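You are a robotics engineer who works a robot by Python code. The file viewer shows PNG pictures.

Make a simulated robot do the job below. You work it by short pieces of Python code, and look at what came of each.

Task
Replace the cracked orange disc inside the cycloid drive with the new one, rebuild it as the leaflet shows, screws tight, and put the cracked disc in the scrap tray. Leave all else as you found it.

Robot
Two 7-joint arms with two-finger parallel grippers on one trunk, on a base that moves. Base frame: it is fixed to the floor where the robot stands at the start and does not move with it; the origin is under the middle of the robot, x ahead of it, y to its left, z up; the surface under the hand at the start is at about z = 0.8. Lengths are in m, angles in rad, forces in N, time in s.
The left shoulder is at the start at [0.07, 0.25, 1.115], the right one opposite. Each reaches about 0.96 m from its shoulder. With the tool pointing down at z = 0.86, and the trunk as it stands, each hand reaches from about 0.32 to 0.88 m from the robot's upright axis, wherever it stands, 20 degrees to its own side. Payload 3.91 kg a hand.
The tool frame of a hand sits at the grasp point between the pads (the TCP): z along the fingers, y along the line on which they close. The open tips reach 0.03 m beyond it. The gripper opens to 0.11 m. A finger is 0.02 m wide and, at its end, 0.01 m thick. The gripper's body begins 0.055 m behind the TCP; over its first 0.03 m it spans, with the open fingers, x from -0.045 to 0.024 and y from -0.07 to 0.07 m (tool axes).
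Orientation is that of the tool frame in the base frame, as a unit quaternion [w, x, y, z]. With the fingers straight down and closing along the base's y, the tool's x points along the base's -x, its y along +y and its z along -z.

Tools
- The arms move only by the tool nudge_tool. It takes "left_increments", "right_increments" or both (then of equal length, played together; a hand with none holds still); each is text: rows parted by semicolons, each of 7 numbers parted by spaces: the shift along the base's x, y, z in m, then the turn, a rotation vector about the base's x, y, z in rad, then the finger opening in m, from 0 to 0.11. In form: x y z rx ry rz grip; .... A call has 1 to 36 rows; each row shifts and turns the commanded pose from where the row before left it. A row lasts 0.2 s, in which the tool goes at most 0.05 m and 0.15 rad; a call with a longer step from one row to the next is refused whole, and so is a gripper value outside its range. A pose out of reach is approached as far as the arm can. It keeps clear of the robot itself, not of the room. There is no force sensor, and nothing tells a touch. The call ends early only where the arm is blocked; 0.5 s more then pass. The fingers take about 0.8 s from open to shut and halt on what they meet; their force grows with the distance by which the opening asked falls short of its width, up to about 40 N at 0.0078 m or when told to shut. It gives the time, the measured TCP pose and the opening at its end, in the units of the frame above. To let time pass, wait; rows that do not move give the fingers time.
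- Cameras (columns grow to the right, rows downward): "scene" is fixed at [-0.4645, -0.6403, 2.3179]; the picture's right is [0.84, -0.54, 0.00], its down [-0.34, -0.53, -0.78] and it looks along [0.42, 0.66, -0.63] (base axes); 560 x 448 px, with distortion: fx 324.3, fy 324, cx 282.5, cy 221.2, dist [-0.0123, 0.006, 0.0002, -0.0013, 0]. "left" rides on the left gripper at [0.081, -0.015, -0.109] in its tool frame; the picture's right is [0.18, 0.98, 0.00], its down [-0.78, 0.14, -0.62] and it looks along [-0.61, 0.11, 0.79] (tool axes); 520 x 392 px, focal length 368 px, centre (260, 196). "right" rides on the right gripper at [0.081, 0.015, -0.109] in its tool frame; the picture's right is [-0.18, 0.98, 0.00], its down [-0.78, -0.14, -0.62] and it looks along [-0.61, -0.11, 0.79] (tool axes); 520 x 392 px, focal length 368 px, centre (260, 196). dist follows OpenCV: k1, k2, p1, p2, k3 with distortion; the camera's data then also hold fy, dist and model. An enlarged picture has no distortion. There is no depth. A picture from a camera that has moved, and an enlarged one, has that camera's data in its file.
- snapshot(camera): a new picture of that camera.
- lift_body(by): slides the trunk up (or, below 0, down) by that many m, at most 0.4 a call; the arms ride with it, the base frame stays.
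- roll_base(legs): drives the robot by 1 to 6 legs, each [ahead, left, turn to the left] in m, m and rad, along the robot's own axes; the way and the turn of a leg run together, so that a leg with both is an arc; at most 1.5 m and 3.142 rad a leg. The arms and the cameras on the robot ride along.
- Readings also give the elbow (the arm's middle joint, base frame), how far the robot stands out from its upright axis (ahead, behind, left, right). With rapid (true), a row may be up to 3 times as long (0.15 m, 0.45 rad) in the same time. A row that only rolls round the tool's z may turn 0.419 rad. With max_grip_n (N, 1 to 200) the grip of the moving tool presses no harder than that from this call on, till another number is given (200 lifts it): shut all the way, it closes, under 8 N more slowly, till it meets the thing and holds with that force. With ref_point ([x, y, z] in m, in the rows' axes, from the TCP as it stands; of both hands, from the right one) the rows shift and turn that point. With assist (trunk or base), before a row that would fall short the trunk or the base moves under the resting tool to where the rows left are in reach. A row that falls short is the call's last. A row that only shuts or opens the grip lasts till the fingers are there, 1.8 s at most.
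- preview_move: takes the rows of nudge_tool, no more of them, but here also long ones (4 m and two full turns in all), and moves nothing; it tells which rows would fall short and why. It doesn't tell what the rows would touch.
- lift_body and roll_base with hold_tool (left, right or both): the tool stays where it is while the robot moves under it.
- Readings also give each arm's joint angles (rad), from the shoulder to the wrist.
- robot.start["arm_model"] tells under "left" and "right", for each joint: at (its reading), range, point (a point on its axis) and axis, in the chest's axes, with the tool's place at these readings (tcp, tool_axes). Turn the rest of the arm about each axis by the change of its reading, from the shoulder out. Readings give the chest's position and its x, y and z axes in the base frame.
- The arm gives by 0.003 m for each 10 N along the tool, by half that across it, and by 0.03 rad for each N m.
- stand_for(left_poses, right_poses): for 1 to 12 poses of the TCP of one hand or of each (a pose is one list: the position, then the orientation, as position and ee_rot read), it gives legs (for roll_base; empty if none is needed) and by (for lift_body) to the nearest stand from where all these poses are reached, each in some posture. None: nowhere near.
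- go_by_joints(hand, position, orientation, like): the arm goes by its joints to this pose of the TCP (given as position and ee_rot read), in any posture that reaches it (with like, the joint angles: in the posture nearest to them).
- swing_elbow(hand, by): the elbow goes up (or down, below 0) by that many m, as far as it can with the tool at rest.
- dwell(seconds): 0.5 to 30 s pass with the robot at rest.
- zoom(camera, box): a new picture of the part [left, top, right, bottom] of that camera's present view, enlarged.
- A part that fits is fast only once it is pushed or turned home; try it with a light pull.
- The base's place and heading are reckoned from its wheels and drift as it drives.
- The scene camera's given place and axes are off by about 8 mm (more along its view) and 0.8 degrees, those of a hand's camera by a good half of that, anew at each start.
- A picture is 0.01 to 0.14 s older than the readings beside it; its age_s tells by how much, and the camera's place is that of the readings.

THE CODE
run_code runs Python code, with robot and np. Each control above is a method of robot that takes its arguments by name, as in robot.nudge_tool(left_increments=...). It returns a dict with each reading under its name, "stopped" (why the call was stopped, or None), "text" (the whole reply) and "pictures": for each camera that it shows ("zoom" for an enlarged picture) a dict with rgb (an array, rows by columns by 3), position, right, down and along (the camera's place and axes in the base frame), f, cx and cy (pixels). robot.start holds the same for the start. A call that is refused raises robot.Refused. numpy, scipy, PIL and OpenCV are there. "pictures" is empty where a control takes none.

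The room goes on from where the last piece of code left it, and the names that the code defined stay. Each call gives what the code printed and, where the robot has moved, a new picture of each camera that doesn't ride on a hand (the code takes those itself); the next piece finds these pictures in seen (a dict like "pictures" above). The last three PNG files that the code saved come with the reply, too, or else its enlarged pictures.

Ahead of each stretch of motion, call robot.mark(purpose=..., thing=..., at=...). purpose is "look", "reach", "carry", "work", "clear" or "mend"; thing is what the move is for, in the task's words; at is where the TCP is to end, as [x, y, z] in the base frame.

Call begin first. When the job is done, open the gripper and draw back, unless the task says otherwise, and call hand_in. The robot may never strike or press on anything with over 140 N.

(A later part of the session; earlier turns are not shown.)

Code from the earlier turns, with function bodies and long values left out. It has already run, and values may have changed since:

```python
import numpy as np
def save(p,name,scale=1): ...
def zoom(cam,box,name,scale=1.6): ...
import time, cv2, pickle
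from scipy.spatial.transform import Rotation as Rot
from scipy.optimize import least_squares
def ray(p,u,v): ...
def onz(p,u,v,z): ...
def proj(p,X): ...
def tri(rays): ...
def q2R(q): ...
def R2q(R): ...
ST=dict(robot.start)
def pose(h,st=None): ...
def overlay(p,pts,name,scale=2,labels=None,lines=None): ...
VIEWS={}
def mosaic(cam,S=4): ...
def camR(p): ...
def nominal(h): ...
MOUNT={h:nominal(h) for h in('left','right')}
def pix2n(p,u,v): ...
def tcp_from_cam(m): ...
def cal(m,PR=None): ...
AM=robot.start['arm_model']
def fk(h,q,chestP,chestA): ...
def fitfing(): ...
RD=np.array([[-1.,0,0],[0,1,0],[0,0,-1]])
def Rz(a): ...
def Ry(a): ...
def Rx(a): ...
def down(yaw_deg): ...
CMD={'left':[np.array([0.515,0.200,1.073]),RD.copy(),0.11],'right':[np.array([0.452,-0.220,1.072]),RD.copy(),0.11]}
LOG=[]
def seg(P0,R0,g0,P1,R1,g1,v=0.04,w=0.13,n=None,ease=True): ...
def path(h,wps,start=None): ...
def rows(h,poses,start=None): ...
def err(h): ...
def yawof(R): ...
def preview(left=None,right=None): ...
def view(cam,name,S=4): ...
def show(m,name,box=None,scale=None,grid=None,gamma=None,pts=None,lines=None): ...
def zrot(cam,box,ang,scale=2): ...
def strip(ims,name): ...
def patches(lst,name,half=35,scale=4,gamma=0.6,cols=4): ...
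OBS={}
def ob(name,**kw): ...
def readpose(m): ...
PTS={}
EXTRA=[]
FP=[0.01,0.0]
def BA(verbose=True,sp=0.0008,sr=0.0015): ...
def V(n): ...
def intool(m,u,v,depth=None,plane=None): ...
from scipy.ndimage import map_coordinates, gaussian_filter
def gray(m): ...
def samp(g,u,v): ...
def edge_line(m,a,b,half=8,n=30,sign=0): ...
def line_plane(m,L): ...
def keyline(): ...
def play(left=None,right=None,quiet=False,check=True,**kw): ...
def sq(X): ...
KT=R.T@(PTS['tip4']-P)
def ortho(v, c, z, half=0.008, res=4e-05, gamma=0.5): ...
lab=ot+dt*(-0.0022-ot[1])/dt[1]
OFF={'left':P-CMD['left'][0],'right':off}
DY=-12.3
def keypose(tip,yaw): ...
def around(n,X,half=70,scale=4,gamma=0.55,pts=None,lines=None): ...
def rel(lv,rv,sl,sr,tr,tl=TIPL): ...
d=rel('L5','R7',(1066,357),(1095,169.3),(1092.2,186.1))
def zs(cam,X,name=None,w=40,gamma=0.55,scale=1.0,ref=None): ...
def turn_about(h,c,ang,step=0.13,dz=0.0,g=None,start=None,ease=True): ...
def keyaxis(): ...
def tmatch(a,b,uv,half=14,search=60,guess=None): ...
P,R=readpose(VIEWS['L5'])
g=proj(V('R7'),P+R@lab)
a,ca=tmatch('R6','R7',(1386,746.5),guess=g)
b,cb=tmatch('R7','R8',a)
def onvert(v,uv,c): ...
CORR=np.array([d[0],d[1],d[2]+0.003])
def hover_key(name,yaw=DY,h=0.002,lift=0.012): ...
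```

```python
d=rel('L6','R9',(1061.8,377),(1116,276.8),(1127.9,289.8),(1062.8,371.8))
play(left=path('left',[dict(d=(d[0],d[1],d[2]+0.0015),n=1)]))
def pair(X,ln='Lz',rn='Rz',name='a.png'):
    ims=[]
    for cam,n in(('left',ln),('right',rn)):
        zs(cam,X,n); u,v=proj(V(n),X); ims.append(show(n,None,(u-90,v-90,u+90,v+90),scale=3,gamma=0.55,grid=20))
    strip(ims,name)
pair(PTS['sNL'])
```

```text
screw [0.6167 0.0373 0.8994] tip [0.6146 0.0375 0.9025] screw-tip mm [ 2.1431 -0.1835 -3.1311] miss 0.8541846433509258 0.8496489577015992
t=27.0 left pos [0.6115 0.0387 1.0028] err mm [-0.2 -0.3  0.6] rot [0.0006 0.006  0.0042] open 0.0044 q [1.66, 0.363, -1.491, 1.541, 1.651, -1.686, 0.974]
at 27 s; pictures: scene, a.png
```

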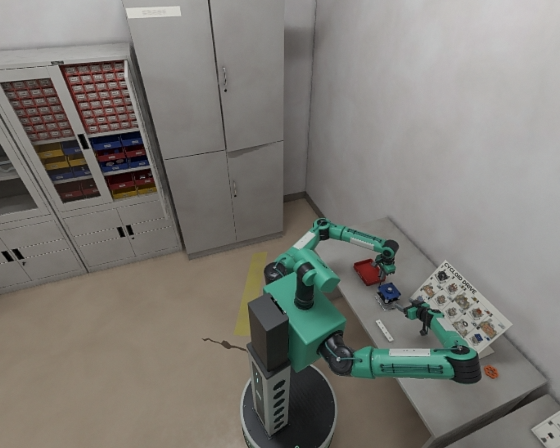

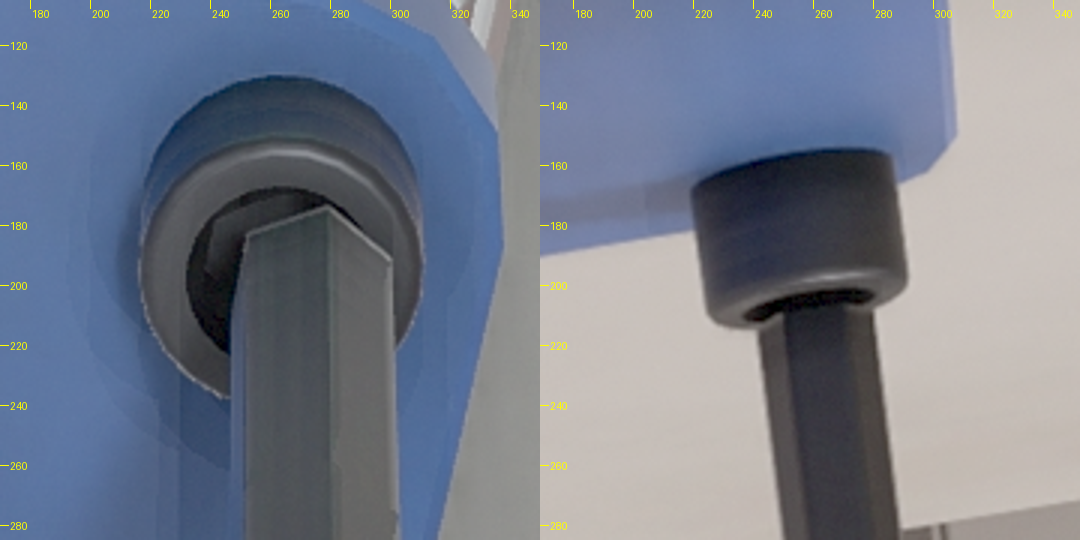

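```python
pair(PTS['sNL'])
print(VIEWS['Lz']['age_s'],VIEWS['Lz']['position'],VIEWS['Lz']['cx'],VIEWS['Lz']['cy'])
for st,c,hs in LOG[-8:]:
    P,R=pose('left',st); Pf,Rf=fk('left',st['left_joint angles'],st['chest position'],st['chest axes'])
    print(st['t'],np.round((P-c['left'][0])*1000,1),np.round((Pf-c['left'][0])*1000,1),np.round(Rot.from_matrix(R@c['left'][1].T).as_rotvec()*1000,1),np.round(Rot.from_matrix(Rf@c['left'][1].T).as_rotvec()*1000,1),st['chest position'],st['chest axes'][2])
```

```text
0.04 [0.5286 0.0426 1.1116] 240.8 819.4
13.4 [-0.6 -1.5  1.5] [-4.1 -1.   4.2] [2.2 1.7 3.2] [ 1.2 -1.4  2.9] [0.0053, -0.0015, 1.1201] [0.0042, -0.001, 1.0]
15.7 [-0.5 -1.7  1.5] [-4.2 -1.4  3.6] [0.3 2.  3.2] [ 1.2 -3.3  0.8] [0.0051, -0.0019, 1.1186] [0.0043, -0.001, 1.0]
16.9 [-0.   0.1  1.5] [-3.7 -1.5  3.5] [ 2.2  1.8 -1.8] [-0.3 -4.1 -3.3] [0.0048, -0.0021, 1.1179] [0.0044, -0.0012, 1.0]
18.4 [ 0.  -0.5  1.9] [-4.9 -1.   4.8] [-5.  -9.5 -1.8] [ -4.  -11.9  -0.9] [0.0052, -0.0023, 1.1179] [0.0047, -0.0013, 1.0]
20.1 [-0.4 -0.2  2. ] [-2.9  0.7  4. ] [ 0.   0.  -3.6] [ 0.7 -5.7 -1.9] [0.0061, -0.0008, 1.1164] [0.0045, -0.0013, 1.0]
22.6 [ 0.2 -0.3  1.3] [-4.2 -0.6  4.5] [ 0.3  2.8 -0.7] [-0.3 -2.5  0.1] [0.0044, -0.0014, 1.1209] [0.0042, -0.0013, 1.0]
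26.6 [-1.8 -0.8  1.6] [-4.9  0.4  4.9] [0.6 6.  4.2] [1.3 1.3 4.2] [0.0053, -0.0004, 1.1174] [0.0043, -0.0008, 1.0]
27.0 [-0.2 -0.3  0.6] [-4.9  1.4  4.2] [0.6 6.  4.2] [2.2 1.  2.8] [0.0054, -0.0004, 1.1174] [0.0044, -0.0008, 1.0]
at 27 s; pictures: a.png
```

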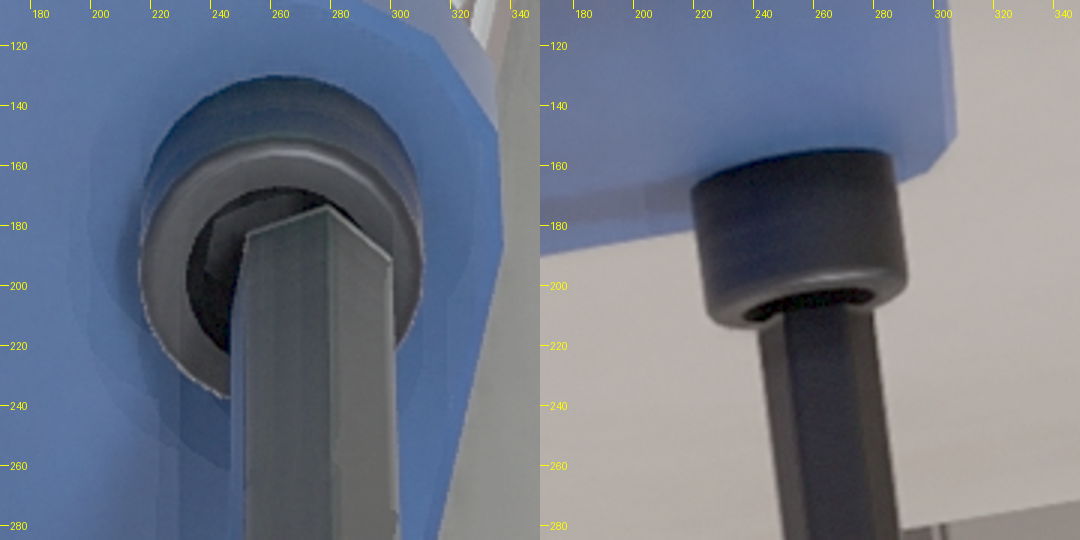

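```python
d=rel('Lz','Rz',(264,196.3),(258,205),(261,211.2),(275.7,201.4))
play(left=path('left',[dict(d=(d[0],d[1],0),n=1),dict(n=2,ease=False)]))
pair(PTS['sNL'])
```

```text
screw [0.6172 0.0371 0.8996] tip [0.6173 0.0383 0.9003] screw-tip mm [-0.1103 -1.2102 -0.7152] miss 0.42770493035870566 0.27264759435780367
t=27.7 left pos [0.6111 0.0377 1.0038] err mm [-0.5 -0.1  1.6] rot [0.0026 0.0058 0.0042] open 0.0044 q [1.66, 0.358, -1.491, 1.536, 1.649, -1.686, 0.976]
at 28 s; pictures: scene, a.png
```

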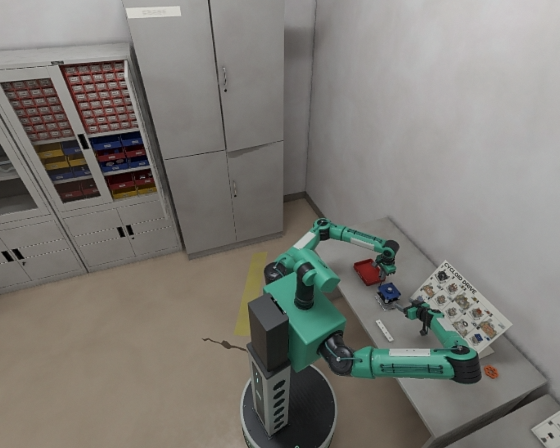

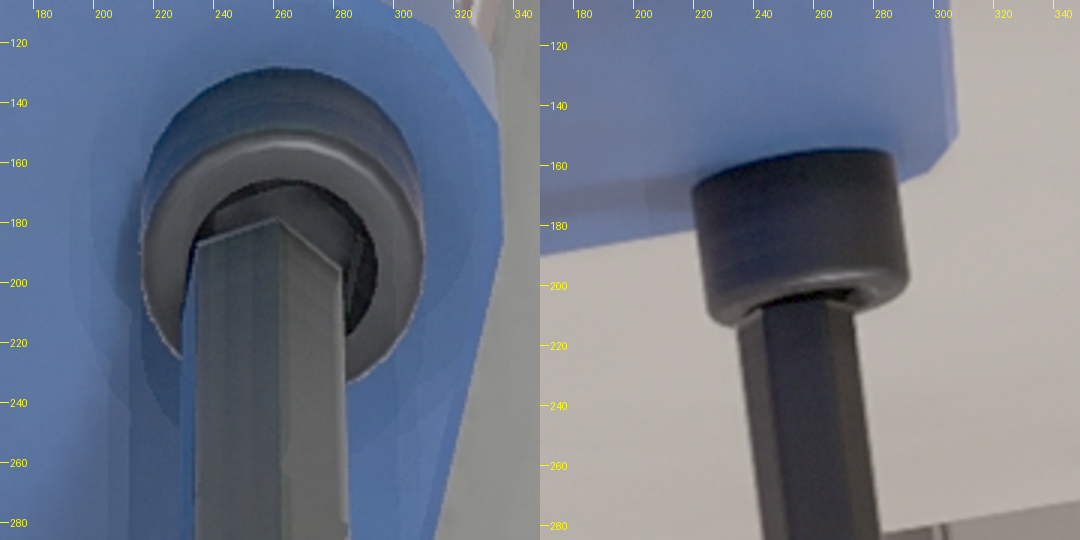

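```python
def keydepth(name):
    # depth of the key's tip below the head's top, from the label in the side view
    P,R=pose('left'); X=np.r_[PTS[name][:2],0.9433]
    zs('right',X,'Rl'); zs('right',PTS[name],'Rh')
    a=show('Rl',None,(160,96,360,296),scale=2,gamma=0.6,pts=[proj(V('Rl'),X+[0,0,k*0.003]) for k in(0,1)]); b=show('Rh',None,(160,96,360,296),scale=2,gamma=0.6,pts=[proj(V('Rh'),PTS[name])])
    zs('left',PTS[name],'Lh'); c=show('Lh',None,(160,96,360,296),scale=2,gamma=0.6)
    strip([c,b,a],'a.png')
robot.mark(purpose='work',thing='screw (near left): seat the hex key and loosen',at=list(CMD['left'][0]+OFF['left']+[0,0,-0.005]))
play(left=path('left',[dict(d=(-0.0005,0.0004,-0.0007),n=1),dict(d=(0,0,-0.0042),n=3,ease=False)]))
keydepth('sNL')
```

```text
t=28.7 left pos [0.6107 0.0381 0.9997] err mm [-0.4 -0.1  2.4] rot [0.0026 0.0058 0.0042] open 0.0044 q [1.653, 0.358, -1.492, 1.539, 1.644, -1.682, 0.976]
at 29 s; pictures: scene, a.png
```

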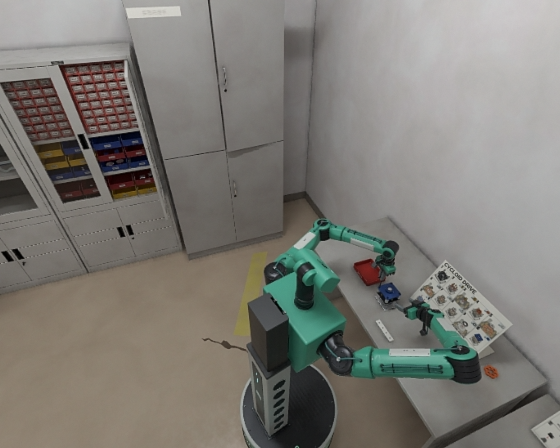

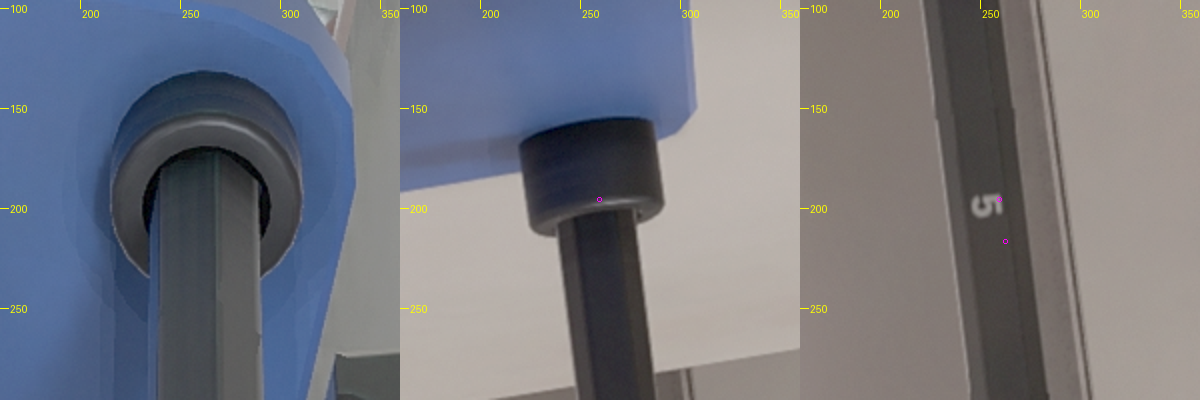

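```python
play(left=turn_about('left',keyaxis(),np.radians(90),dz=0.0002))
CORR=np.array([0.0,0.0,0.0003])
def hover_key(name,yaw=DY,h=0.002,lift=0.012):
    p,R=keypose(PTS[name]+[0,0,h]+CORR,yaw)
    robot.mark(purpose='reach',thing='screw %s with the hex key'%name,at=list(p+OFF['left']))
    play(left=path('left',[dict(d=(0,0,lift),n=2,ease=False),dict(p=p+[0,0,0.007],R=R),dict(p=p,n=2,ease=False),dict(n=1)]))
hover_key('sFL',lift=0.018)
pair(PTS['sFL'])
view('left','L7'); 
```

```text
t=31.8 left pos [0.6165 0.0297 0.9999] err mm [-0.3 -0.3  2.4] rot [ 0.0003  0.0028 -0.0035] open 0.0044 q [1.7, 0.339, -1.548, 1.506, 1.688, -1.642, 2.527]
t=35.9 left pos [0.6865 0.0222 1.0032] err mm [-0.4 -0.2 -0.5] rot [ 0.002  -0.0002  0.0022] open 0.0044 q [1.665, 0.223, -1.51, 1.208, 1.623, -1.679, 0.777]
at 36 s; pictures: scene, a.png
```

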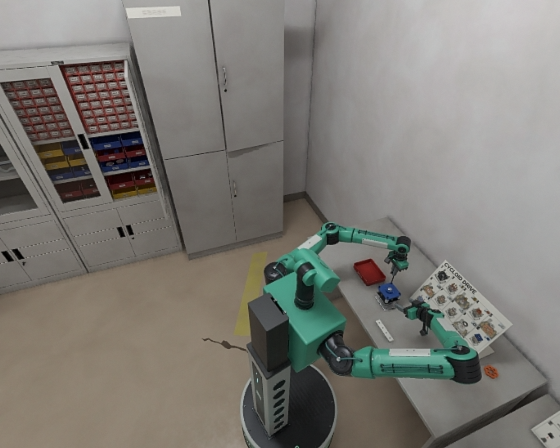

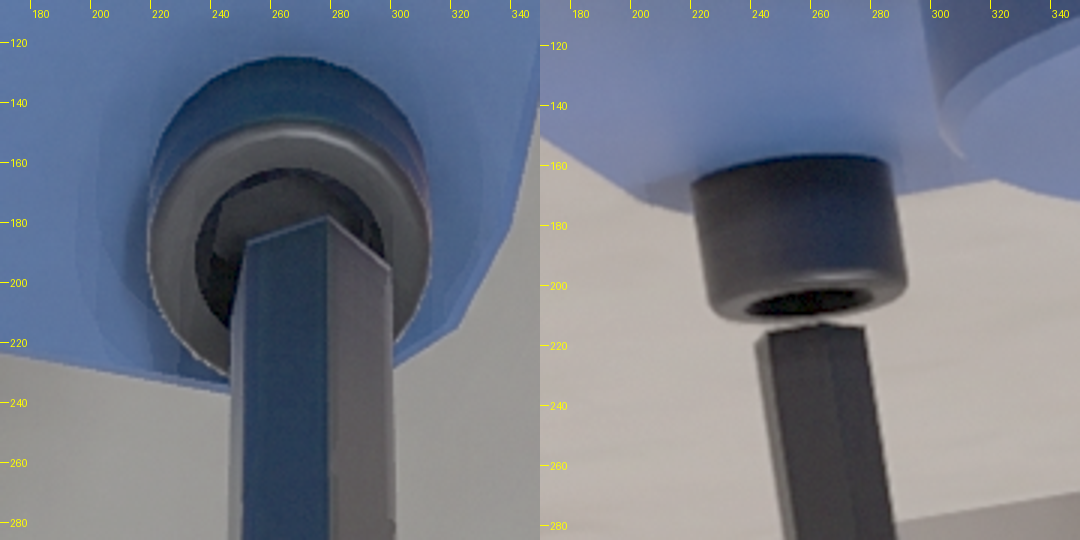

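```python
ORG={}
def pair(X,ln='Lz',rn='Rz',name='a.png',half=90,scale=3,gamma=0.55):
    ims=[];x=0
    for cam,n in(('left',ln),('right',rn)):
        zs(cam,X,n); u,v=proj(V(n),X); x0,y0=int(u-half),int(v-half); ORG[n]=(x0,y0,scale,x); x+=int(2*half*scale)
        ims.append(show(n,None,(x0,y0,x0+2*half,y0+2*half),scale=scale,gamma=gamma,grid=0))
    strip(ims,name)
def U(n,x,y):
    x0,y0,s,xo=ORG[n]; return (x0+(x-xo)/s,y0+y/s)
def keyrel(hl,hr,htop,corner,rh,rt):
    w=hr-hl
    return rel('Lz','Rz',U('Lz',(hl+hr)/2,htop+0.48*w),U('Rz',*rh),U('Rz',*rt),U('Lz',corner[0]-12,corner[1]+83))
ORG['Lz']=(170,106,3,0);ORG['Rz']=(170,105,3,540)
d=keyrel(148,433,119,(329,216),(809,298),(809.5,334.5))
def seat(name,d):
    robot.mark(purpose='work',thing='screw %s: seat the hex key and turn'%name,at=list(CMD['left'][0]+OFF['left']+d+[0,0,-0.004]))
    play(left=path('left',[dict(d=(d[0],d[1],d[2]+0.0008),n=1),dict(n=1),dict(d=(0,0,-0.0008-0.0042),n=3,ease=False)]))
    keydepth(name)
seat('sFL',d)
```

```text
screw [0.6933 0.0206 0.8995] tip [0.6942 0.0215 0.901 ] screw-tip mm [-0.8371 -0.9138 -1.507 ] miss 0.6665853518401578 0.5728901607756605
t=37.3 left pos [0.6846 0.0208 0.9985] err mm [-1.4 -0.6  0.5] rot [ 0.0038 -0.0024  0.0022] open 0.0044 q [1.658, 0.225, -1.511, 1.216, 1.614, -1.67, 0.785]
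at 37 s; pictures: scene, a.png
```

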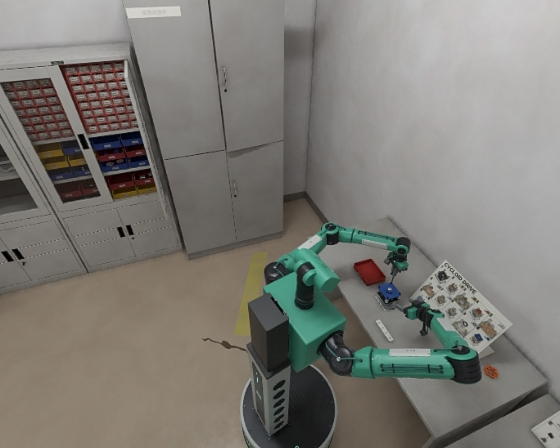

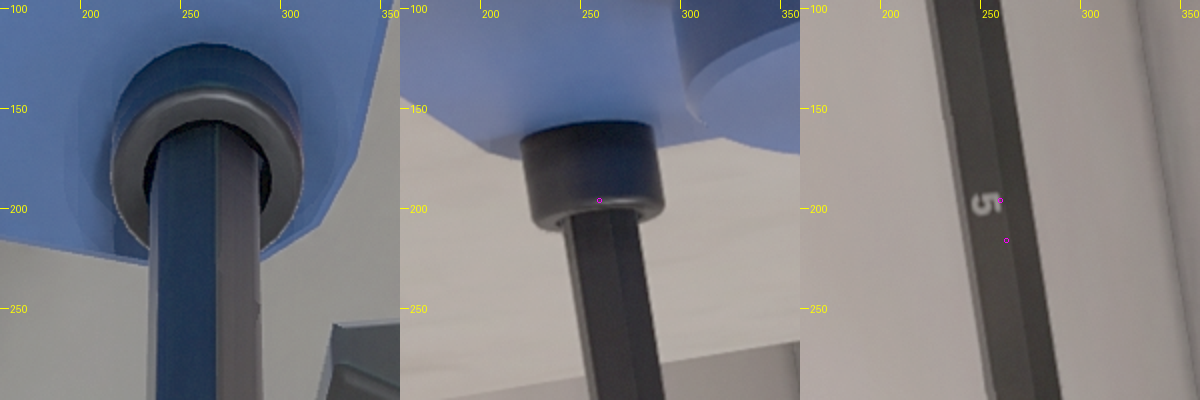

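```python
play(left=turn_about('left',keyaxis(),np.radians(90),dz=0.0002))
CORR=np.array([-0.0005,-0.0005,0.0005])
hover_key('sFR',lift=0.018)
view('left','L8')
pair(PTS['sFR'])
ortho(V('L8'),PTS['sFL'],PTS['sFL'][2],0.007,0.00005).save('b.png')
```

```text
t=40.5 left pos [0.6906 0.0133 0.9993] err mm [-1.2  0.   1.1] rot [ 0.0022 -0.0059  0.0021] open 0.0044 q [1.684, 0.199, -1.548, 1.176, 1.648, -1.651, 2.339]
t=44.3 left pos [ 0.6692 -0.0535  1.0051] err mm [-0.7  1.   1.2] rot [-0.0035  0.0044  0.0002] open 0.0044 q [1.66, 0.073, -1.499, 1.131, 1.62, -1.677, 0.848]
at 44 s; pictures: scene, a.png, b.png
```

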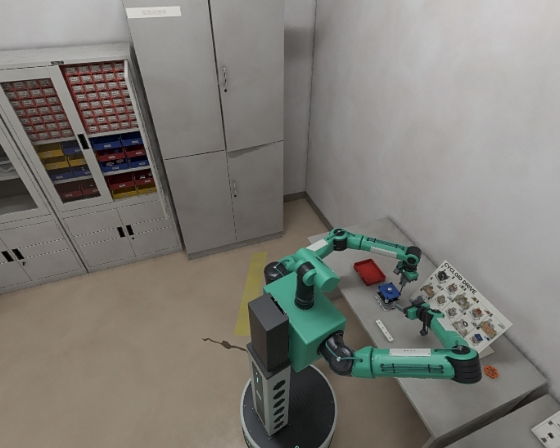

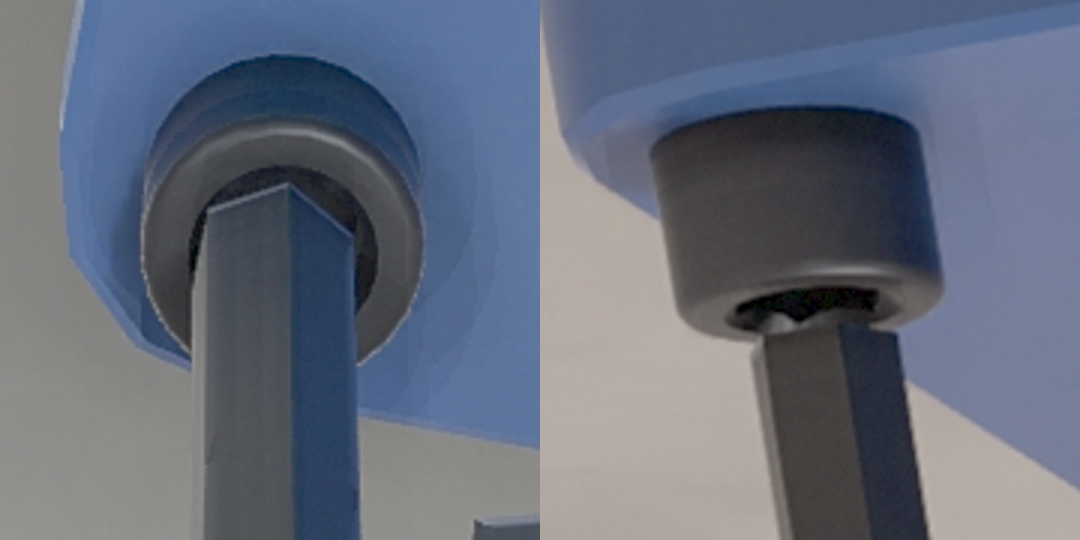

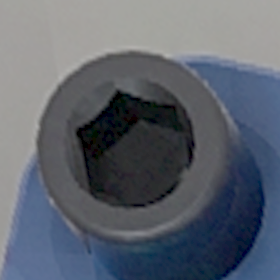

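```python
d=keyrel(142,426,115,(289,183),(811,300),(825,344))
seat('sFR',d)
```

```text
screw [ 0.6766 -0.056   0.8994] tip [ 0.6763 -0.0562  0.9011] screw-tip mm [ 0.2898  0.2011 -1.731 ] miss 0.649623870682727 0.5568836953108671
t=45.5 left pos [ 0.6692 -0.0532  0.9993] err mm [-0.9  1.   1.3] rot [-0.006   0.0006  0.0002] open 0.0044 q [1.651, 0.077, -1.501, 1.138, 1.611, -1.669, 0.852]
at 46 s; pictures: scene, a.png
```

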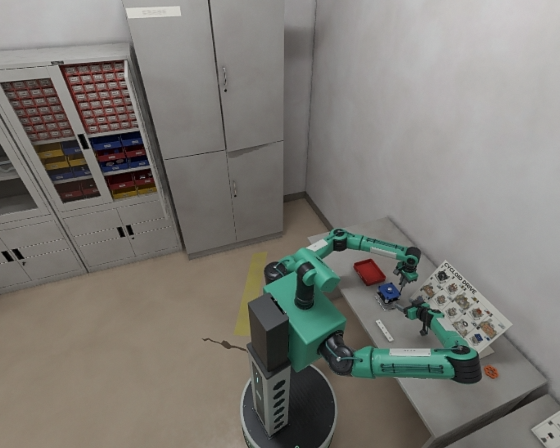

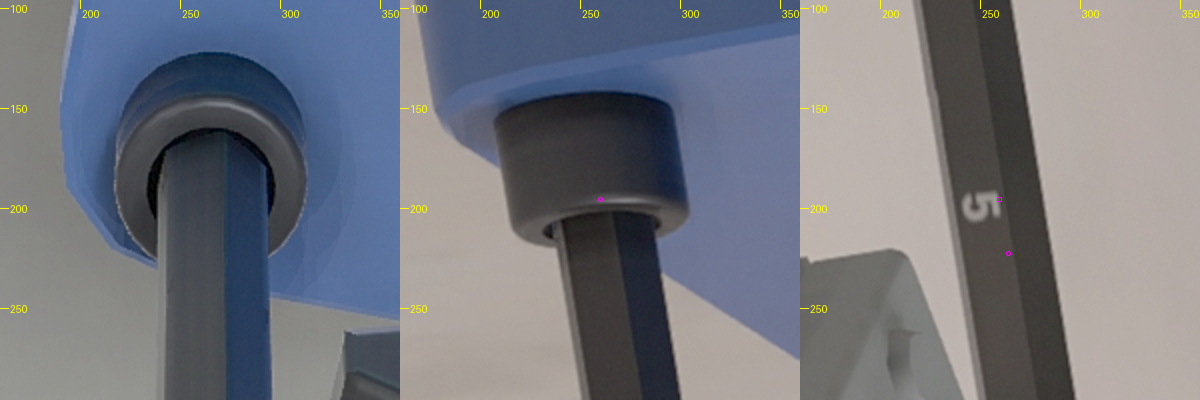

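```python
play(left=turn_about('left',keyaxis(),np.radians(90),dz=0.0002)+path('left',[dict(d=(0,0,0.02),n=2,ease=False)],start=turn_about('left',keyaxis(),np.radians(90),dz=0.0002)[-1]))
CEN=np.mean([PTS[k] for k in('sNL','sNR','sFR','sFL')],0); print(CEN)
def lookpose(h,target,uv,D,az,tau):
    R=Rz(np.radians(az))@Ry(-np.radians(tau))@RD; t,Rm=MOUNT[h]
    dd=Rm@np.array([(uv[0]-1040)/1470,(uv[1]-784)/1470,1]); dd/=np.linalg.norm(dd)
    return np.array(target)-R@(t+dd*D),R
for az,uv in((-80,(600,420)),(-85,(1550,480)),(-65,(600,420))):
    p,R=lookpose('left',[CEN[0],CEN[1],0.89],uv,0.40,az,30); print(az,p,'keytip',p+R@KT,'cam',p+R@MOUNT['left'][0],'body',p+R@[-0.045,-0.07,-0.055],p+R@[-0.045,0.07,-0.055])
    preview(left=path('left',[dict(p=p,R=R)]))
def ik(h,P,R,q0,w=0.003):
    def f(q):
        p,r=fk(h,q,ST['chest position'],ST['chest axes'])
        return np.r_[p-P,0.3*Rot.from_matrix(r@R.T).as_rotvec(),w*(q-q0)]
    lo,hi=np.array(AM[h]['range']).T
    return least_squares(f,np.clip(q0,lo+1e-3,hi-1e-3),bounds=(lo,hi)).x
q0=np.array(ST['right_joint angles'])
for yaw in(60,-12,-100):
    q1=ik('right',np.array([0.59,-0.13,1.0]),down(yaw),np.array([1.66,0.4,-1.5,1.6,-1.62,1.68,-1.2-np.radians(yaw)])); print(yaw,q1)
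    for a in np.linspace(0,1,7):
        p,r=fk('right',q0+(q1-q0)*a,ST['chest position'],ST['chest axes']); print('  ',p,r[:,2])
```

```text
t=49.2 left pos [ 0.6761 -0.0598  1.0184] err mm [0.2 2.6 0.2] rot [0.0003 0.0028 0.0021] open 0.0044 q [1.682, 0.042, -1.503, 1.075, 1.635, -1.684, 2.398]
[ 0.647  -0.0097  0.8986]
-80 [0.7126 0.2053 1.0452] keytip [0.7229 0.1485 0.9593] cam [0.6725 0.3282 1.1026] body [0.6457 0.1819 1.1153] [0.7835 0.2062 1.1153]
every row is in reach
-85 [0.4965 0.1451 1.0538] keytip [0.5018 0.0876 0.9679] cam [0.4673 0.271  1.1112] body [0.4278 0.1276 1.1239] [0.5672 0.1398 1.1239]
every row is in reach
-65 [0.6547 0.2149 1.0452] keytip [0.6794 0.1628 0.9593] cam [0.5842 0.3232 1.1026] body [0.5961 0.175  1.1153] [0.723  0.2341 1.1153]
every row is in reach
60 [ 1.5481  0.5654 -1.3594  1.7259 -1.5696  1.7728 -3.002 ]
   [ 0.5837 -0.154   0.9801] [ 0.1858  0.8365 -0.5156]
   [ 0.6521 -0.1192  1.006 ] [ 0.4777  0.7558 -0.4479]
   [ 0.6964 -0.1069  1.0188] [ 0.67    0.5807 -0.4624]
   [ 0.7102 -0.1074  1.0145] [ 0.721   0.3751 -0.5827]
   [ 0.6912 -0.1114  1.0003] [ 0.6087  0.1999 -0.7678]
   [ 0.6445 -0.1159  0.9911] [ 0.3497  0.0804 -0.9334]
   [ 0.5837 -0.1264  1.0001] [ 0.0079 -0.0051 -1.    ]
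-12 [ 1.6162  0.5761 -1.4517  1.7027 -1.5149  1.7089 -1.7994]
   [ 0.5837 -0.154   0.9801] [ 0.1858  0.8365 -0.5156]
   [ 0.6535 -0.1243  1.0065] [ 0.4793  0.7534 -0.4502]
   [ 0.6994 -0.116   1.0193] [ 0.6711  0.5755 -0.4675]
   [ 0.7148 -0.1189  1.0148] [ 0.72    0.3685 -0.5881]
   [ 0.6972 -0.1229  1.0004] [ 0.6058  0.1943 -0.7716]
   [ 0.6512 -0.1248  0.9909] [ 0.3453  0.0788 -0.9352]
   [ 0.59 -0.13  1.  ] [ 0. -0. -1.]
-100 [ 1.6162  0.576  -1.4517  1.7027 -1.5149  1.7089 -0.2634]
   [ 0.5837 -0.154   0.9801] [ 0.1858  0.8365 -0.5156]
   [ 0.6535 -0.1243  1.0065] [ 0.4793  0.7534 -0.4502]
   [ 0.6994 -0.116   1.0194] [ 0.6711  0.5755 -0.4675]
   [ 0.7148 -0.1189  1.0148] [ 0.72    0.3685 -0.5881]
   [ 0.6972 -0.1229  1.0004] [ 0.6058  0.1944 -0.7716]
   [ 0.6512 -0.1248  0.9909] [ 0.3453  0.0788 -0.9352]
   [ 0.59 -0.13  1.  ] [ 0. -0. -1.]
at 49 s; pictures: scene
```

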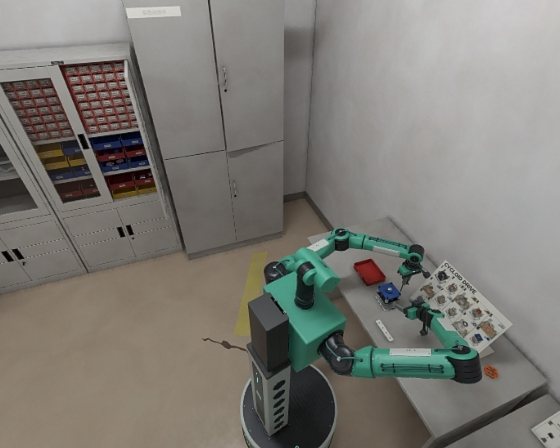

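```python
LOBS=lookpose('left',[CEN[0],CEN[1],0.89],(1550,480),0.42,-85,30); print(LOBS[0])
robot.mark(purpose='clear',thing='hex key',at=list(LOBS[0]))
Rm_=down(5)
pl_=path('left',[dict(p=(0.62,0.02,1.05),R=Rm_,ease=False),dict(p=LOBS[0],R=LOBS[1])])
play(left=pl_)
view('left','L9'); show('L9','a.png',gamma=0.7)
```

```text
[0.4875 0.1591 1.0649]
t=54.4 left pos [0.4868 0.1595 1.065 ] err mm [-0.7  0.4  0.1] rot [0.0009 0.0019 0.0016] open 0.0044 q [1.424, 0.937, -1.068, 2.101, 1.848, -1.445, -0.297]
at 54 s; pictures: scene, a.png
```

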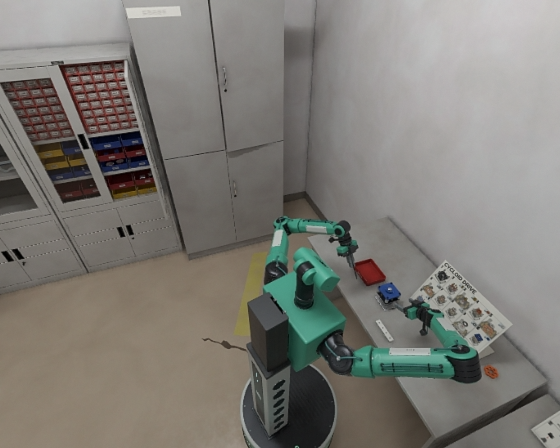

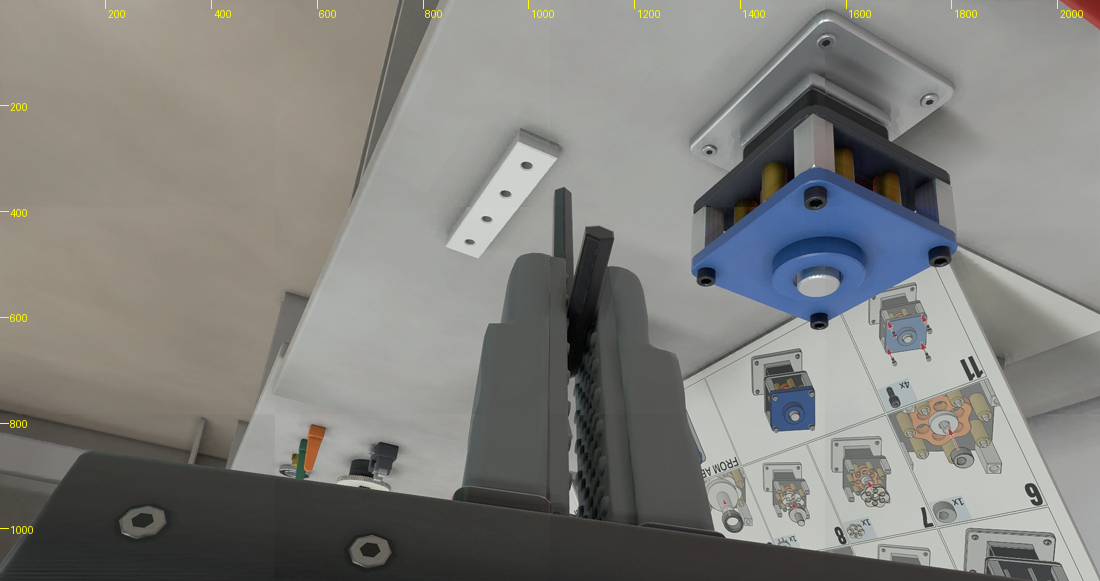

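```python
q0=np.array(ST['right_joint angles'])
tgt=np.r_[PTS['sNR'][:2],0.99]
q1=ik('right',tgt,down(95),np.array([1.66,0.4,-1.45,1.6,-1.55,1.7,2.6])); print(q1)
bp=np.array([[0,.05,.03],[0,-.05,.03],[.024,.075,-.055],[.024,-.075,-.055],[-.045,.075,-.055],[-.045,-.075,-.055],[.1,0,-.09]])
for a in np.linspace(0,1,11):
    p,r=fk('right',q0+(q1-q0)*a,ST['chest position'],ST['chest axes']); B=p+bp@r.T; print('  ',p,B[:,2].min().round(3),B[:,0].max().round(3),B[:,1].max().round(3))
```

```text
[ 1.6074  0.3687 -1.4713  1.5679 -1.5367  1.6833  2.6864]
   [ 0.5834 -0.1525  0.9806] 0.942 0.651 -0.117
   [ 0.6313 -0.1271  0.9966] 0.959 0.692 -0.075
   [ 0.671  -0.1083  1.0096] 0.962 0.702 -0.054
   [ 0.7011 -0.0948  1.0174] 0.96 0.73 -0.054
   [ 0.7202 -0.0852  1.0187] 0.963 0.77 -0.044
   [ 0.7272 -0.0774  1.0139] 0.97 0.783 -0.033
   [ 0.7218 -0.0699  1.0047] 0.977 0.767 -0.01
   [ 0.7042 -0.0617  0.9942] 0.961 0.734 0.005
   [ 0.6761 -0.053   0.986 ] 0.944 0.718 0.028
   [ 0.6402 -0.0449  0.9838] 0.944 0.703 0.029
   [ 0.6005 -0.0396  0.99  ] 0.96 0.677 0.012
at 54 s; pictures: none, as the robot has not moved
```

```python
robot.mark(purpose='reach',thing='screw (near right)',at=[PTS['sNR'][0],PTS['sNR'][1],0.924])
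r_=robot.go_by_joints(hand='right',position=list(tgt),orientation=R2q(down(95)),like=list(q1))
ST={**ST,**{k:v for k,v in r_.items() if k!='pictures'}}
print(r_['text'])
CMD['right']=[tgt.copy(),down(95),0.0753]; print(err('right'))
view('right','R10'); show('R10','a.png',gamma=0.7,pts=proj(V('R10'),np.array([PTS[k] for k in('sNL','sNR','sFR','sFL')])))
```

```text
t: 60.5
left_position: [0.4865, 0.1615, 1.0652]
left_ee_rot: [0.191, 0.651, 0.713, -0.175]
left_opening: 0.0044
left_joint angles: [1.435, 0.935, -1.063, 2.098, 1.859, -1.454, -0.291]
left_elbow: [0.318, 0.5628, 1.0944]
right_position: [0.6015, -0.0395, 0.9905]
right_ee_rot: [0.0, 0.737, -0.676, -0.002]
right_opening: 0.0753
right_joint angles: [1.632, 0.375, -1.484, 1.581, -1.513, 1.677, 2.695]
right_elbow: [0.4485, -0.3766, 1.1398]
trunk travel left (down, up): [-0.557, 0.383]
robot x, y, heading: [0.0014, 0.0001, -0.001]
stands out: [0.659, 0.29, 0.643, 0.448]
chest position: [0.0048, 0.0017, 1.1156]
chest axes: [[1.0, 0.0, -0.0041], [0.0, 1.0, -0.0007], [0.0041, 0.0007, 1.0]]
(array([0.9641, 0.0736, 0.5   ]), array([ 0.0027,  0.0029, -0.001 ]))
at 61 s; pictures: scene, a.png
```

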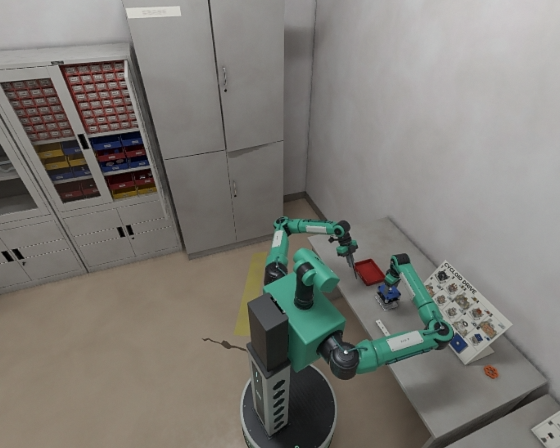

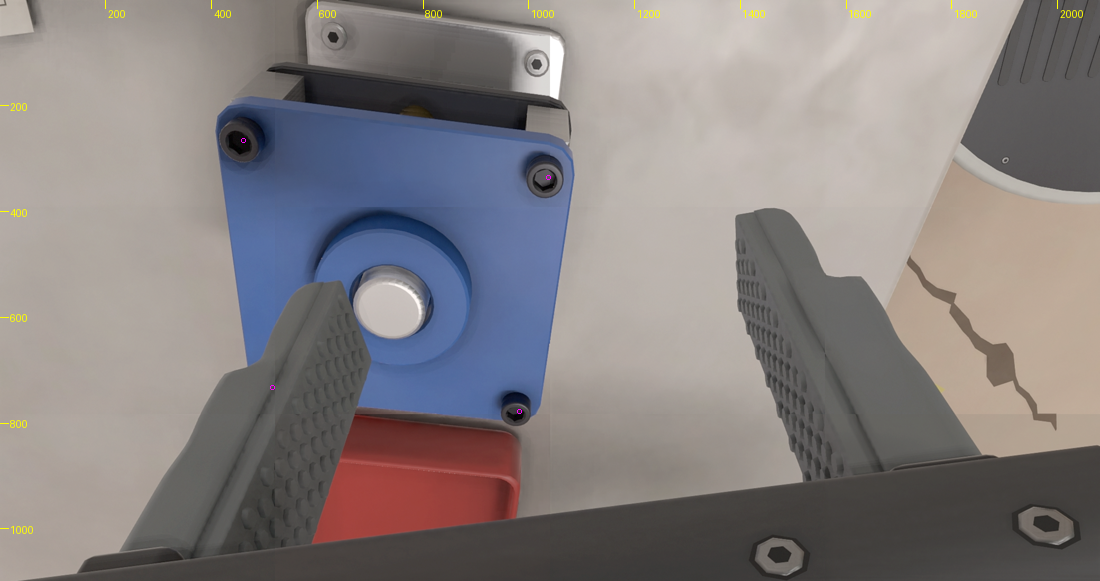

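```python
from scipy.spatial import ConvexHull
def circ(c,r,n=60,a0=0,a1=2*np.pi):
    a=np.linspace(a0,a1,n,endpoint=False); return np.array(c)+r*np.stack([np.cos(a),np.sin(a),0*a],1)
def chan(m,w):
    k='ch'+str(tuple(w))
    if k not in m: m[k]=gaussian_filter(m['rgb'].astype(np.float32)@np.array(w,np.float32),0.8)
    return m[k]
def resample(poly,step):
    poly=np.vstack([poly,poly[:1]]); d=np.r_[0,np.cumsum(np.linalg.norm(np.diff(poly,axis=0),axis=1))]
    s=np.arange(0,d[-1],step); p=np.stack([np.interp(s,d,poly[:,0]),np.interp(s,d,poly[:,1])],1)
    t=np.roll(p,-1,0)-np.roll(p,1,0); t/=np.linalg.norm(t,axis=1)[:,None]; n=np.stack([t[:,1],-t[:,0]],1)
    if ((p-p.mean(0))*n).sum()<0: n=-n
    return p,n
def edge_search(g,p,n,rng,sign):
    s=np.arange(-rng,rng+.01,.5)
    pr=samp(g,p[:,0,None]+n[:,0,None]*s,p[:,1,None]+n[:,1,None]*s)
    d=np.gradient(pr,axis=1); d=np.abs(d) if sign==0 else d*sign
    i=np.argmax(d[:,1:-1],1)+1; k=np.arange(len(p))
    dd=(d[k,i-1]-d[k,i+1])/(2*(d[k,i-1]-2*d[k,i]+d[k,i+1])-1e-9)
    return s[i]+np.clip(dd,-1,1)*.5,d[k,i]
def fit_outline(m,poly,w=(0,0,1),sign=1,coarse=20,mask=None,scale=False):
    g=chan(m,w); p,n=resample(poly,2.0)
    if mask is not None: k=mask(p,n); p,n=p[k],n[k]
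    best=None
    gy,gx=np.gradient(g[max(0,int(p[:,1].min())-coarse-5):int(p[:,1].max())+coarse+6,max(0,int(p[:,0].min())-coarse-5):int(p[:,0].max())+coarse+6])
    ox,oy=max(0,int(p[:,0].min())-coarse-5),max(0,int(p[:,1].min())-coarse-5)
    gx=gaussian_filter(gx,1);gy=gaussian_filter(gy,1)
    sh=np.array([(a,b) for a in range(-coarse,coarse+1) for b in range(-coarse,coarse+1)],float)
    uu=p[None,:,0]+sh[:,0,None]-ox; vv=p[None,:,1]+sh[:,1,None]-oy
    sc=samp(gx,uu,vv)*n[:,0]+samp(gy,uu,vv)*n[:,1]; sc=np.abs(sc) if sign==0 else sc*sign
    s=sh[np.argmax(np.clip(sc,-3,8).sum(1))]; dr=0
    for rng in(4,3,2):
        e,st=edge_search(g,p+s+n*dr,n,rng,sign); wt=np.clip(st/np.median(st),0,1)
        for it in range(4):
            A=np.c_[n,np.ones(len(n))]; x=np.linalg.lstsq(A*wt[:,None],e*wt,rcond=None)[0]; rr=e-A@x
            wt=np.clip(st/np.median(st),0,1)/(1+(rr/0.7)**2)
        s=s+x[:2]; dr+=x[2]
    return s,dr,np.median(np.abs(rr)),p+s+n*dr
RHD=0.00485
def head_outline(v,c,r=RHD,h=0.006):
    uv=proj(v,np.vstack([circ(np.array(c)-[0,0,0.0004],r),circ(c,r-0.0004),circ(np.array(c)-[0,0,h],r)])); return uv[ConvexHull(uv).vertices]
def fit_head(n,c,coarse=20,mask=None,h=0.006):
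    v=V(n); s,dr,q,p=fit_outline(VIEWS[n],head_outline(v,c,h=h),coarse=coarse,mask=mask)
    return proj(v,c)+s,dr,q,p
ims=[]
for n,ks in(('R10',('sNR','sFR','sNL')),('L9',('sNR','sFR','sNL','sFL')),('L1',('sNR','sFR','sNL','sFL')),('R6',('sNR','sFR','sNL','sFL'))):
    for k in ks:
        c=PTS[k]+([0,0,0.00025] if n in('R10','L9') else 0)
        uv,dr,q,p=fit_head(n,c); print(n,k,uv,round(dr,2),round(q,2),OBS[k].get(n))
        if n in('R10','L9'):
            OBS[k][n]=tuple(uv+proj(V(n),PTS[k])-proj(V(n),c)); ims.append(show(n,None,(uv[0]-55,uv[1]-55,uv[0]+55,uv[1]+55),scale=2,gamma=.6,grid=0,lines=[p],pts=[uv]))
strip(ims,'a.png')
patches([('R10',1015,122),('R10',630,70),('L9',1341,284),('L9',1562,79),('L9',1757,190),('L9',995,313),('L9',956,367),('L9',920,414),('L9',888,457),('R0',1190,189),('R0',1322,195),('R0',1453,200),('R0',1583,205)],'b.png',half=25,scale=4,cols=5)
```

```text
R10 sNR [1030.6583  342.5343] 0.15 0.13 None
R10 sFR [452.0434 271.5925] -0.14 0.22 None
R10 sNL [975.2536 785.9338] -0.02 0.13 None
L9 sNR [1335.0776  534.2839] -0.19 0.07 None
L9 sFR [1549.3539  617.602 ] -0.21 0.07 None
L9 sNL [1542.2994  386.3534] -0.26 0.06 None
L9 sFL [1778.1235  496.4347] -0.26 0.12 None
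L1 sNR [1045.3845  318.981 ] -0.13 0.1 (1044.9, 318.6)
L1 sFR [1002.8257  611.7613] -0.15 0.09 (1002.7, 611)
L1 sNL [1380.6894  366.5097] -0.2 0.11 (1379.7, 365.7)
L1 sFL [1297.242   648.7223] -0.18 0.06 (1296.1, 647.6)
R6 sNR [1097.1522  175.0862] -0.36 0.14 (1096.8, 173.2)
R6 sFR [632.8545 257.1313] -0.34 0.23 (632.1, 255.9)
R6 sNL [1116.3859  280.8633] -0.34 0.17 (1116.2, 280.2)
R6 sFL [762.9095 340.572 ] -0.36 0.15 (762.9, 339.9)
at 61 s; pictures: a.png, b.png
```

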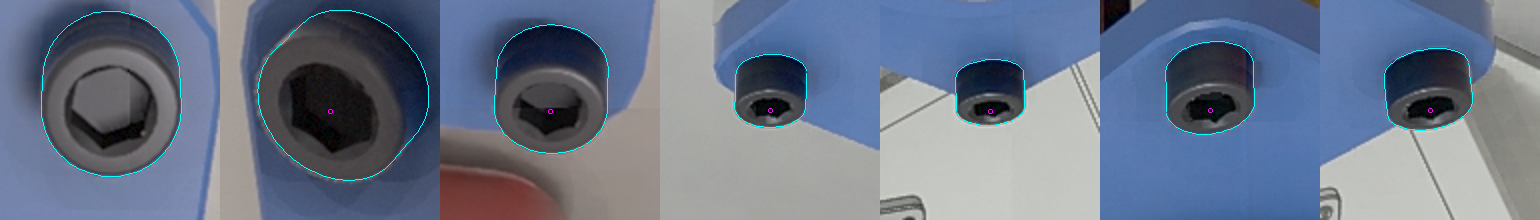

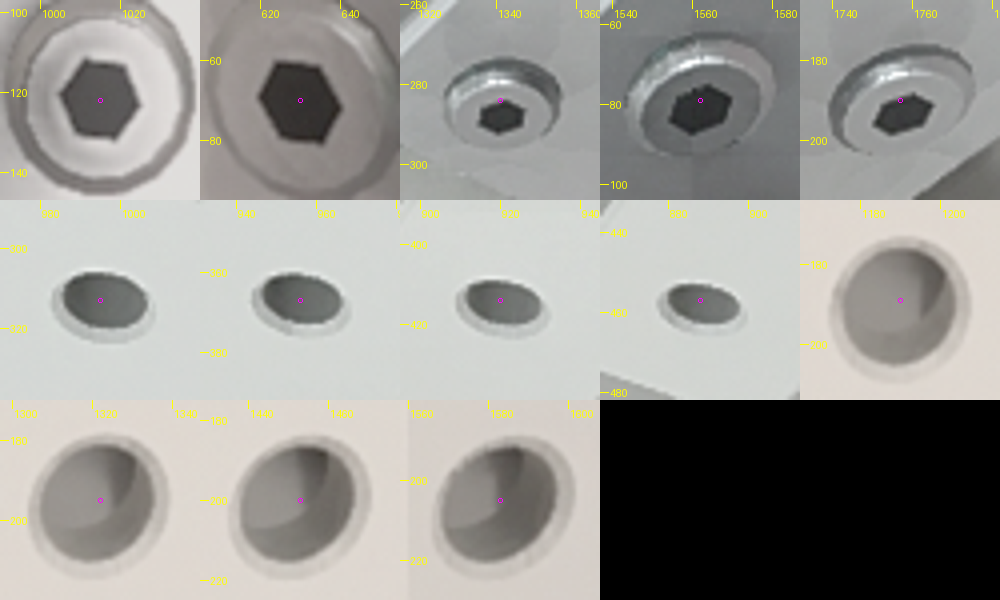

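```python
for n,ks in(('L1',('sNR','sFR','sNL','sFL')),('R6',('sNR','sFR','sNL','sFL')),('L4',('sNL','sFL')),('L3',('sFR',))):
    for k in ks: OBS[k][n]=tuple(fit_head(n,PTS[k])[0])
ob('h4',L9=(996,314.5),R0=(1583.7,206.7));ob('h3',L9=(956,368.2),R0=(1452.8,201.7));ob('h2',L9=(920.5,415.5),R0=(1321.8,196.5));ob('h1',L9=(888.5,458.7),R0=(1190.2,191))
ob('boltNR',R10=(1015,121.8),L9=(1341.4,288.2));ob('boltNL',L9=(1562,81.2))
EXTRA.append(lambda X:[(X[k][2]-X['h1'][2])/0.0001 for k in('h2','h3','h4')])
BA()
CEN=np.mean([PTS[k] for k in('sNL','sNR','sFR','sFL')],0); print(CEN,np.linalg.norm(PTS['sNL']-PTS['sFR']),np.linalg.norm(PTS['h1']-PTS['h4'])/3)
```

```text
cost 38.50430680970022 dof 94
mount [  1.1354  -3.1651  -4.6916  -7.7072  -3.6979 -10.4194  -6.584    0.2278   1.2453   5.5792  -1.1475  -0.8444  -0.1592   0.885 ]
sd [0.3183 0.2776 0.4091 1.4025 1.4942 1.0519 0.3167 0.3016 0.3878 1.5867 1.715  0.9985 0.0692 0.1198]
L0 [ 0.3 -0.5  0.8 -0.1  1.  -0.9]
L1 [ 0.  -0.3 -0.1 -0.9 -0.   0.3]
L3 [ 0.5 -0.3  0.1 -0.2 -0.6  0.1]
L4 [ 0.4 -0.1  0.2  0.2 -0.7 -0.5]
L9 [-0.   0.5  0.1 -0.2  0.1  1.2]
R0 [-0.5  0.2  0.5  0.1  0.4  0.6]
R1 [ 0.1  0.2 -0.1  0.1 -0.  -0.1]
R10 [-0.8 -0.3 -0.7 -0.4 -0.2  0.8]
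R2 [-0.1  0.3 -0.4  0.1  0.1 -0. ]
R6 [ 0.1  0.2 -0.4  0.2 -0.1 -0.5]
boltNR [ 0.6032 -0.0463  0.8081] [0.4 0.4 0.7]
boltNL [0.6226 0.0416 0.8081] [0.4 0.4 0.7]
sNL [0.6172 0.0368 0.8993] [0.4 0.4 0.5]
leafA [ 0.7186 -0.3693  0.8183] [1.3 1.  1.6]
key5 [ 0.4673 -0.4603  0.8069] [0.7 0.8 1.5]
keytip [ 0.4269 -0.4366  0.8069] [0.5 0.7 1.5]
keyend [ 0.5342 -0.0222  1.0442] [1.2 0.4 3.1]
sFR [ 0.6769 -0.0562  0.8993] [0.4 0.4 0.5]
sNR [ 0.6006 -0.0395  0.8993] [0.4 0.3 0.5]
sFL [0.6935 0.02   0.8993] [0.5 0.4 0.5]
tip4 [ 0.5669 -0.0313  0.9496] [0.4 0.4 0.5]
h4 [ 0.506  -0.0937  0.8101] [0.4 0.4 0.7]
h3 [ 0.4991 -0.1252  0.8101] [0.4 0.4 0.7]
h2 [ 0.4923 -0.1564  0.8101] [0.4 0.4 0.7]
h1 [ 0.4854 -0.1878  0.8101] [0.4 0.5 0.7]
[ 0.647  -0.0097  0.8993] 0.11048883900260398 0.0320885621794042
at 61 s; pictures: none, as the robot has not moved
```

```python
OFF['right']=VIEWS['R10']['PR'][0]-CMD['right'][0]; print(OFF['right'])
def head_in_tool(c,name='Rs',fig='a.png',mask=None,ztool=None):
    zs('right',c,name); uv,dr,q,p=fit_head(name,c,coarse=30,mask=mask); m=VIEWS[name]
    P,R=readpose(m); zt=(R.T@(np.array(c)-P))[2] if ztool is None else ztool
    X=intool(m,*uv,plane=(2,zt)); print('head in tool mm',X*1000,'dr %.2f q %.2f'%(dr,q))
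    a=show(name,None,(60,30,460,370),scale=1.2,gamma=.6,grid=0,lines=[p],pts=[uv])
    zs('left',c,'Ls'); b=show('Ls',None,(160,111,360,281),scale=2.4,gamma=.6,grid=0)
    if fig: strip([a,b],fig)
    return X
SC={k:PTS[k]+[0,0,0.00025] for k in('sNL','sNR','sFR','sFL')}
play(right=path('right',[dict(p=np.r_[SC['sNR'][:2],0.9262]-OFF['right'],g=0.019,v=0.022),dict(n=1)]))
X=head_in_tool(SC['sNR'])
```

```text
[ 0.0006 -0.0002 -0.0004]
t=61.8 right pos [ 0.6003 -0.0381  0.9266] err mm [ 0.3  1.2 -0. ] rot [0.0014 0.0015 0.0018] open 0.019 q [1.55, 0.38, -1.534, 1.599, -1.593, 1.597, 2.698]
head in tool mm [ 0.283  -0.0059 26.5535] dr -0.16 q 0.44
at 62 s; pictures: scene, a.png
```

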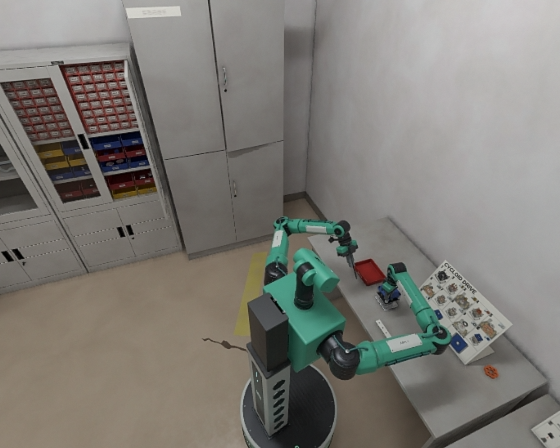

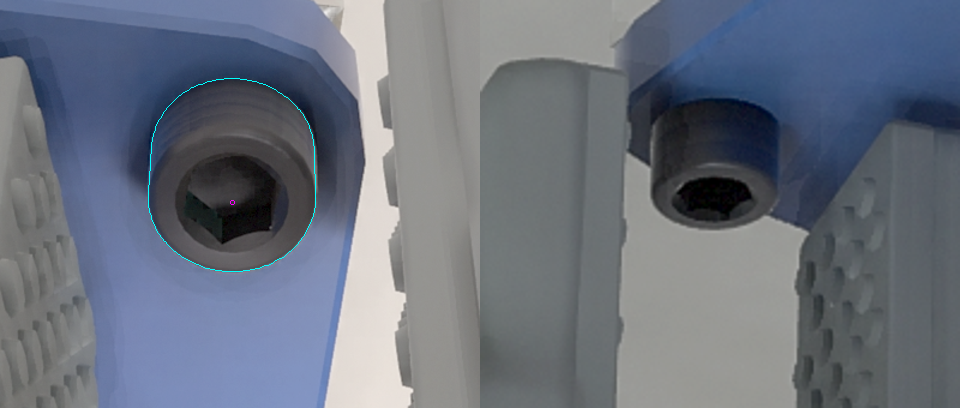

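```python
def finger_lines(P,R,g,zs_=(0.03,0.0)):
    o=[]
    for sy in(-1,1):
        y=sy*(g/2+FP[1]); w=FP[0]
        o.append([P+R@np.array(q) for q in((w,y,zs_[1]),(w,y,0.03),(-w,y,0.03),(-w,y,zs_[1]))])
    return o
P,R=readpose(VIEWS['Rs']); uv,dr,q,p=fit_head('Ls',SC['sNR'],coarse=20); s=uv-proj(V('Ls'),SC['sNR']); print(s,P)
Pc=SC['sNR']-R@X
show('Ls','a.png',(110,80,420,320),gamma=.6,lines=[proj(V('Ls'),np.array(L))+s for L in finger_lines(Pc,R,0.019)]+[p]);
```

```text
[-2.4152 -1.8965] [ 0.6011 -0.0391  0.9261]
at 62 s; pictures: a.png
```

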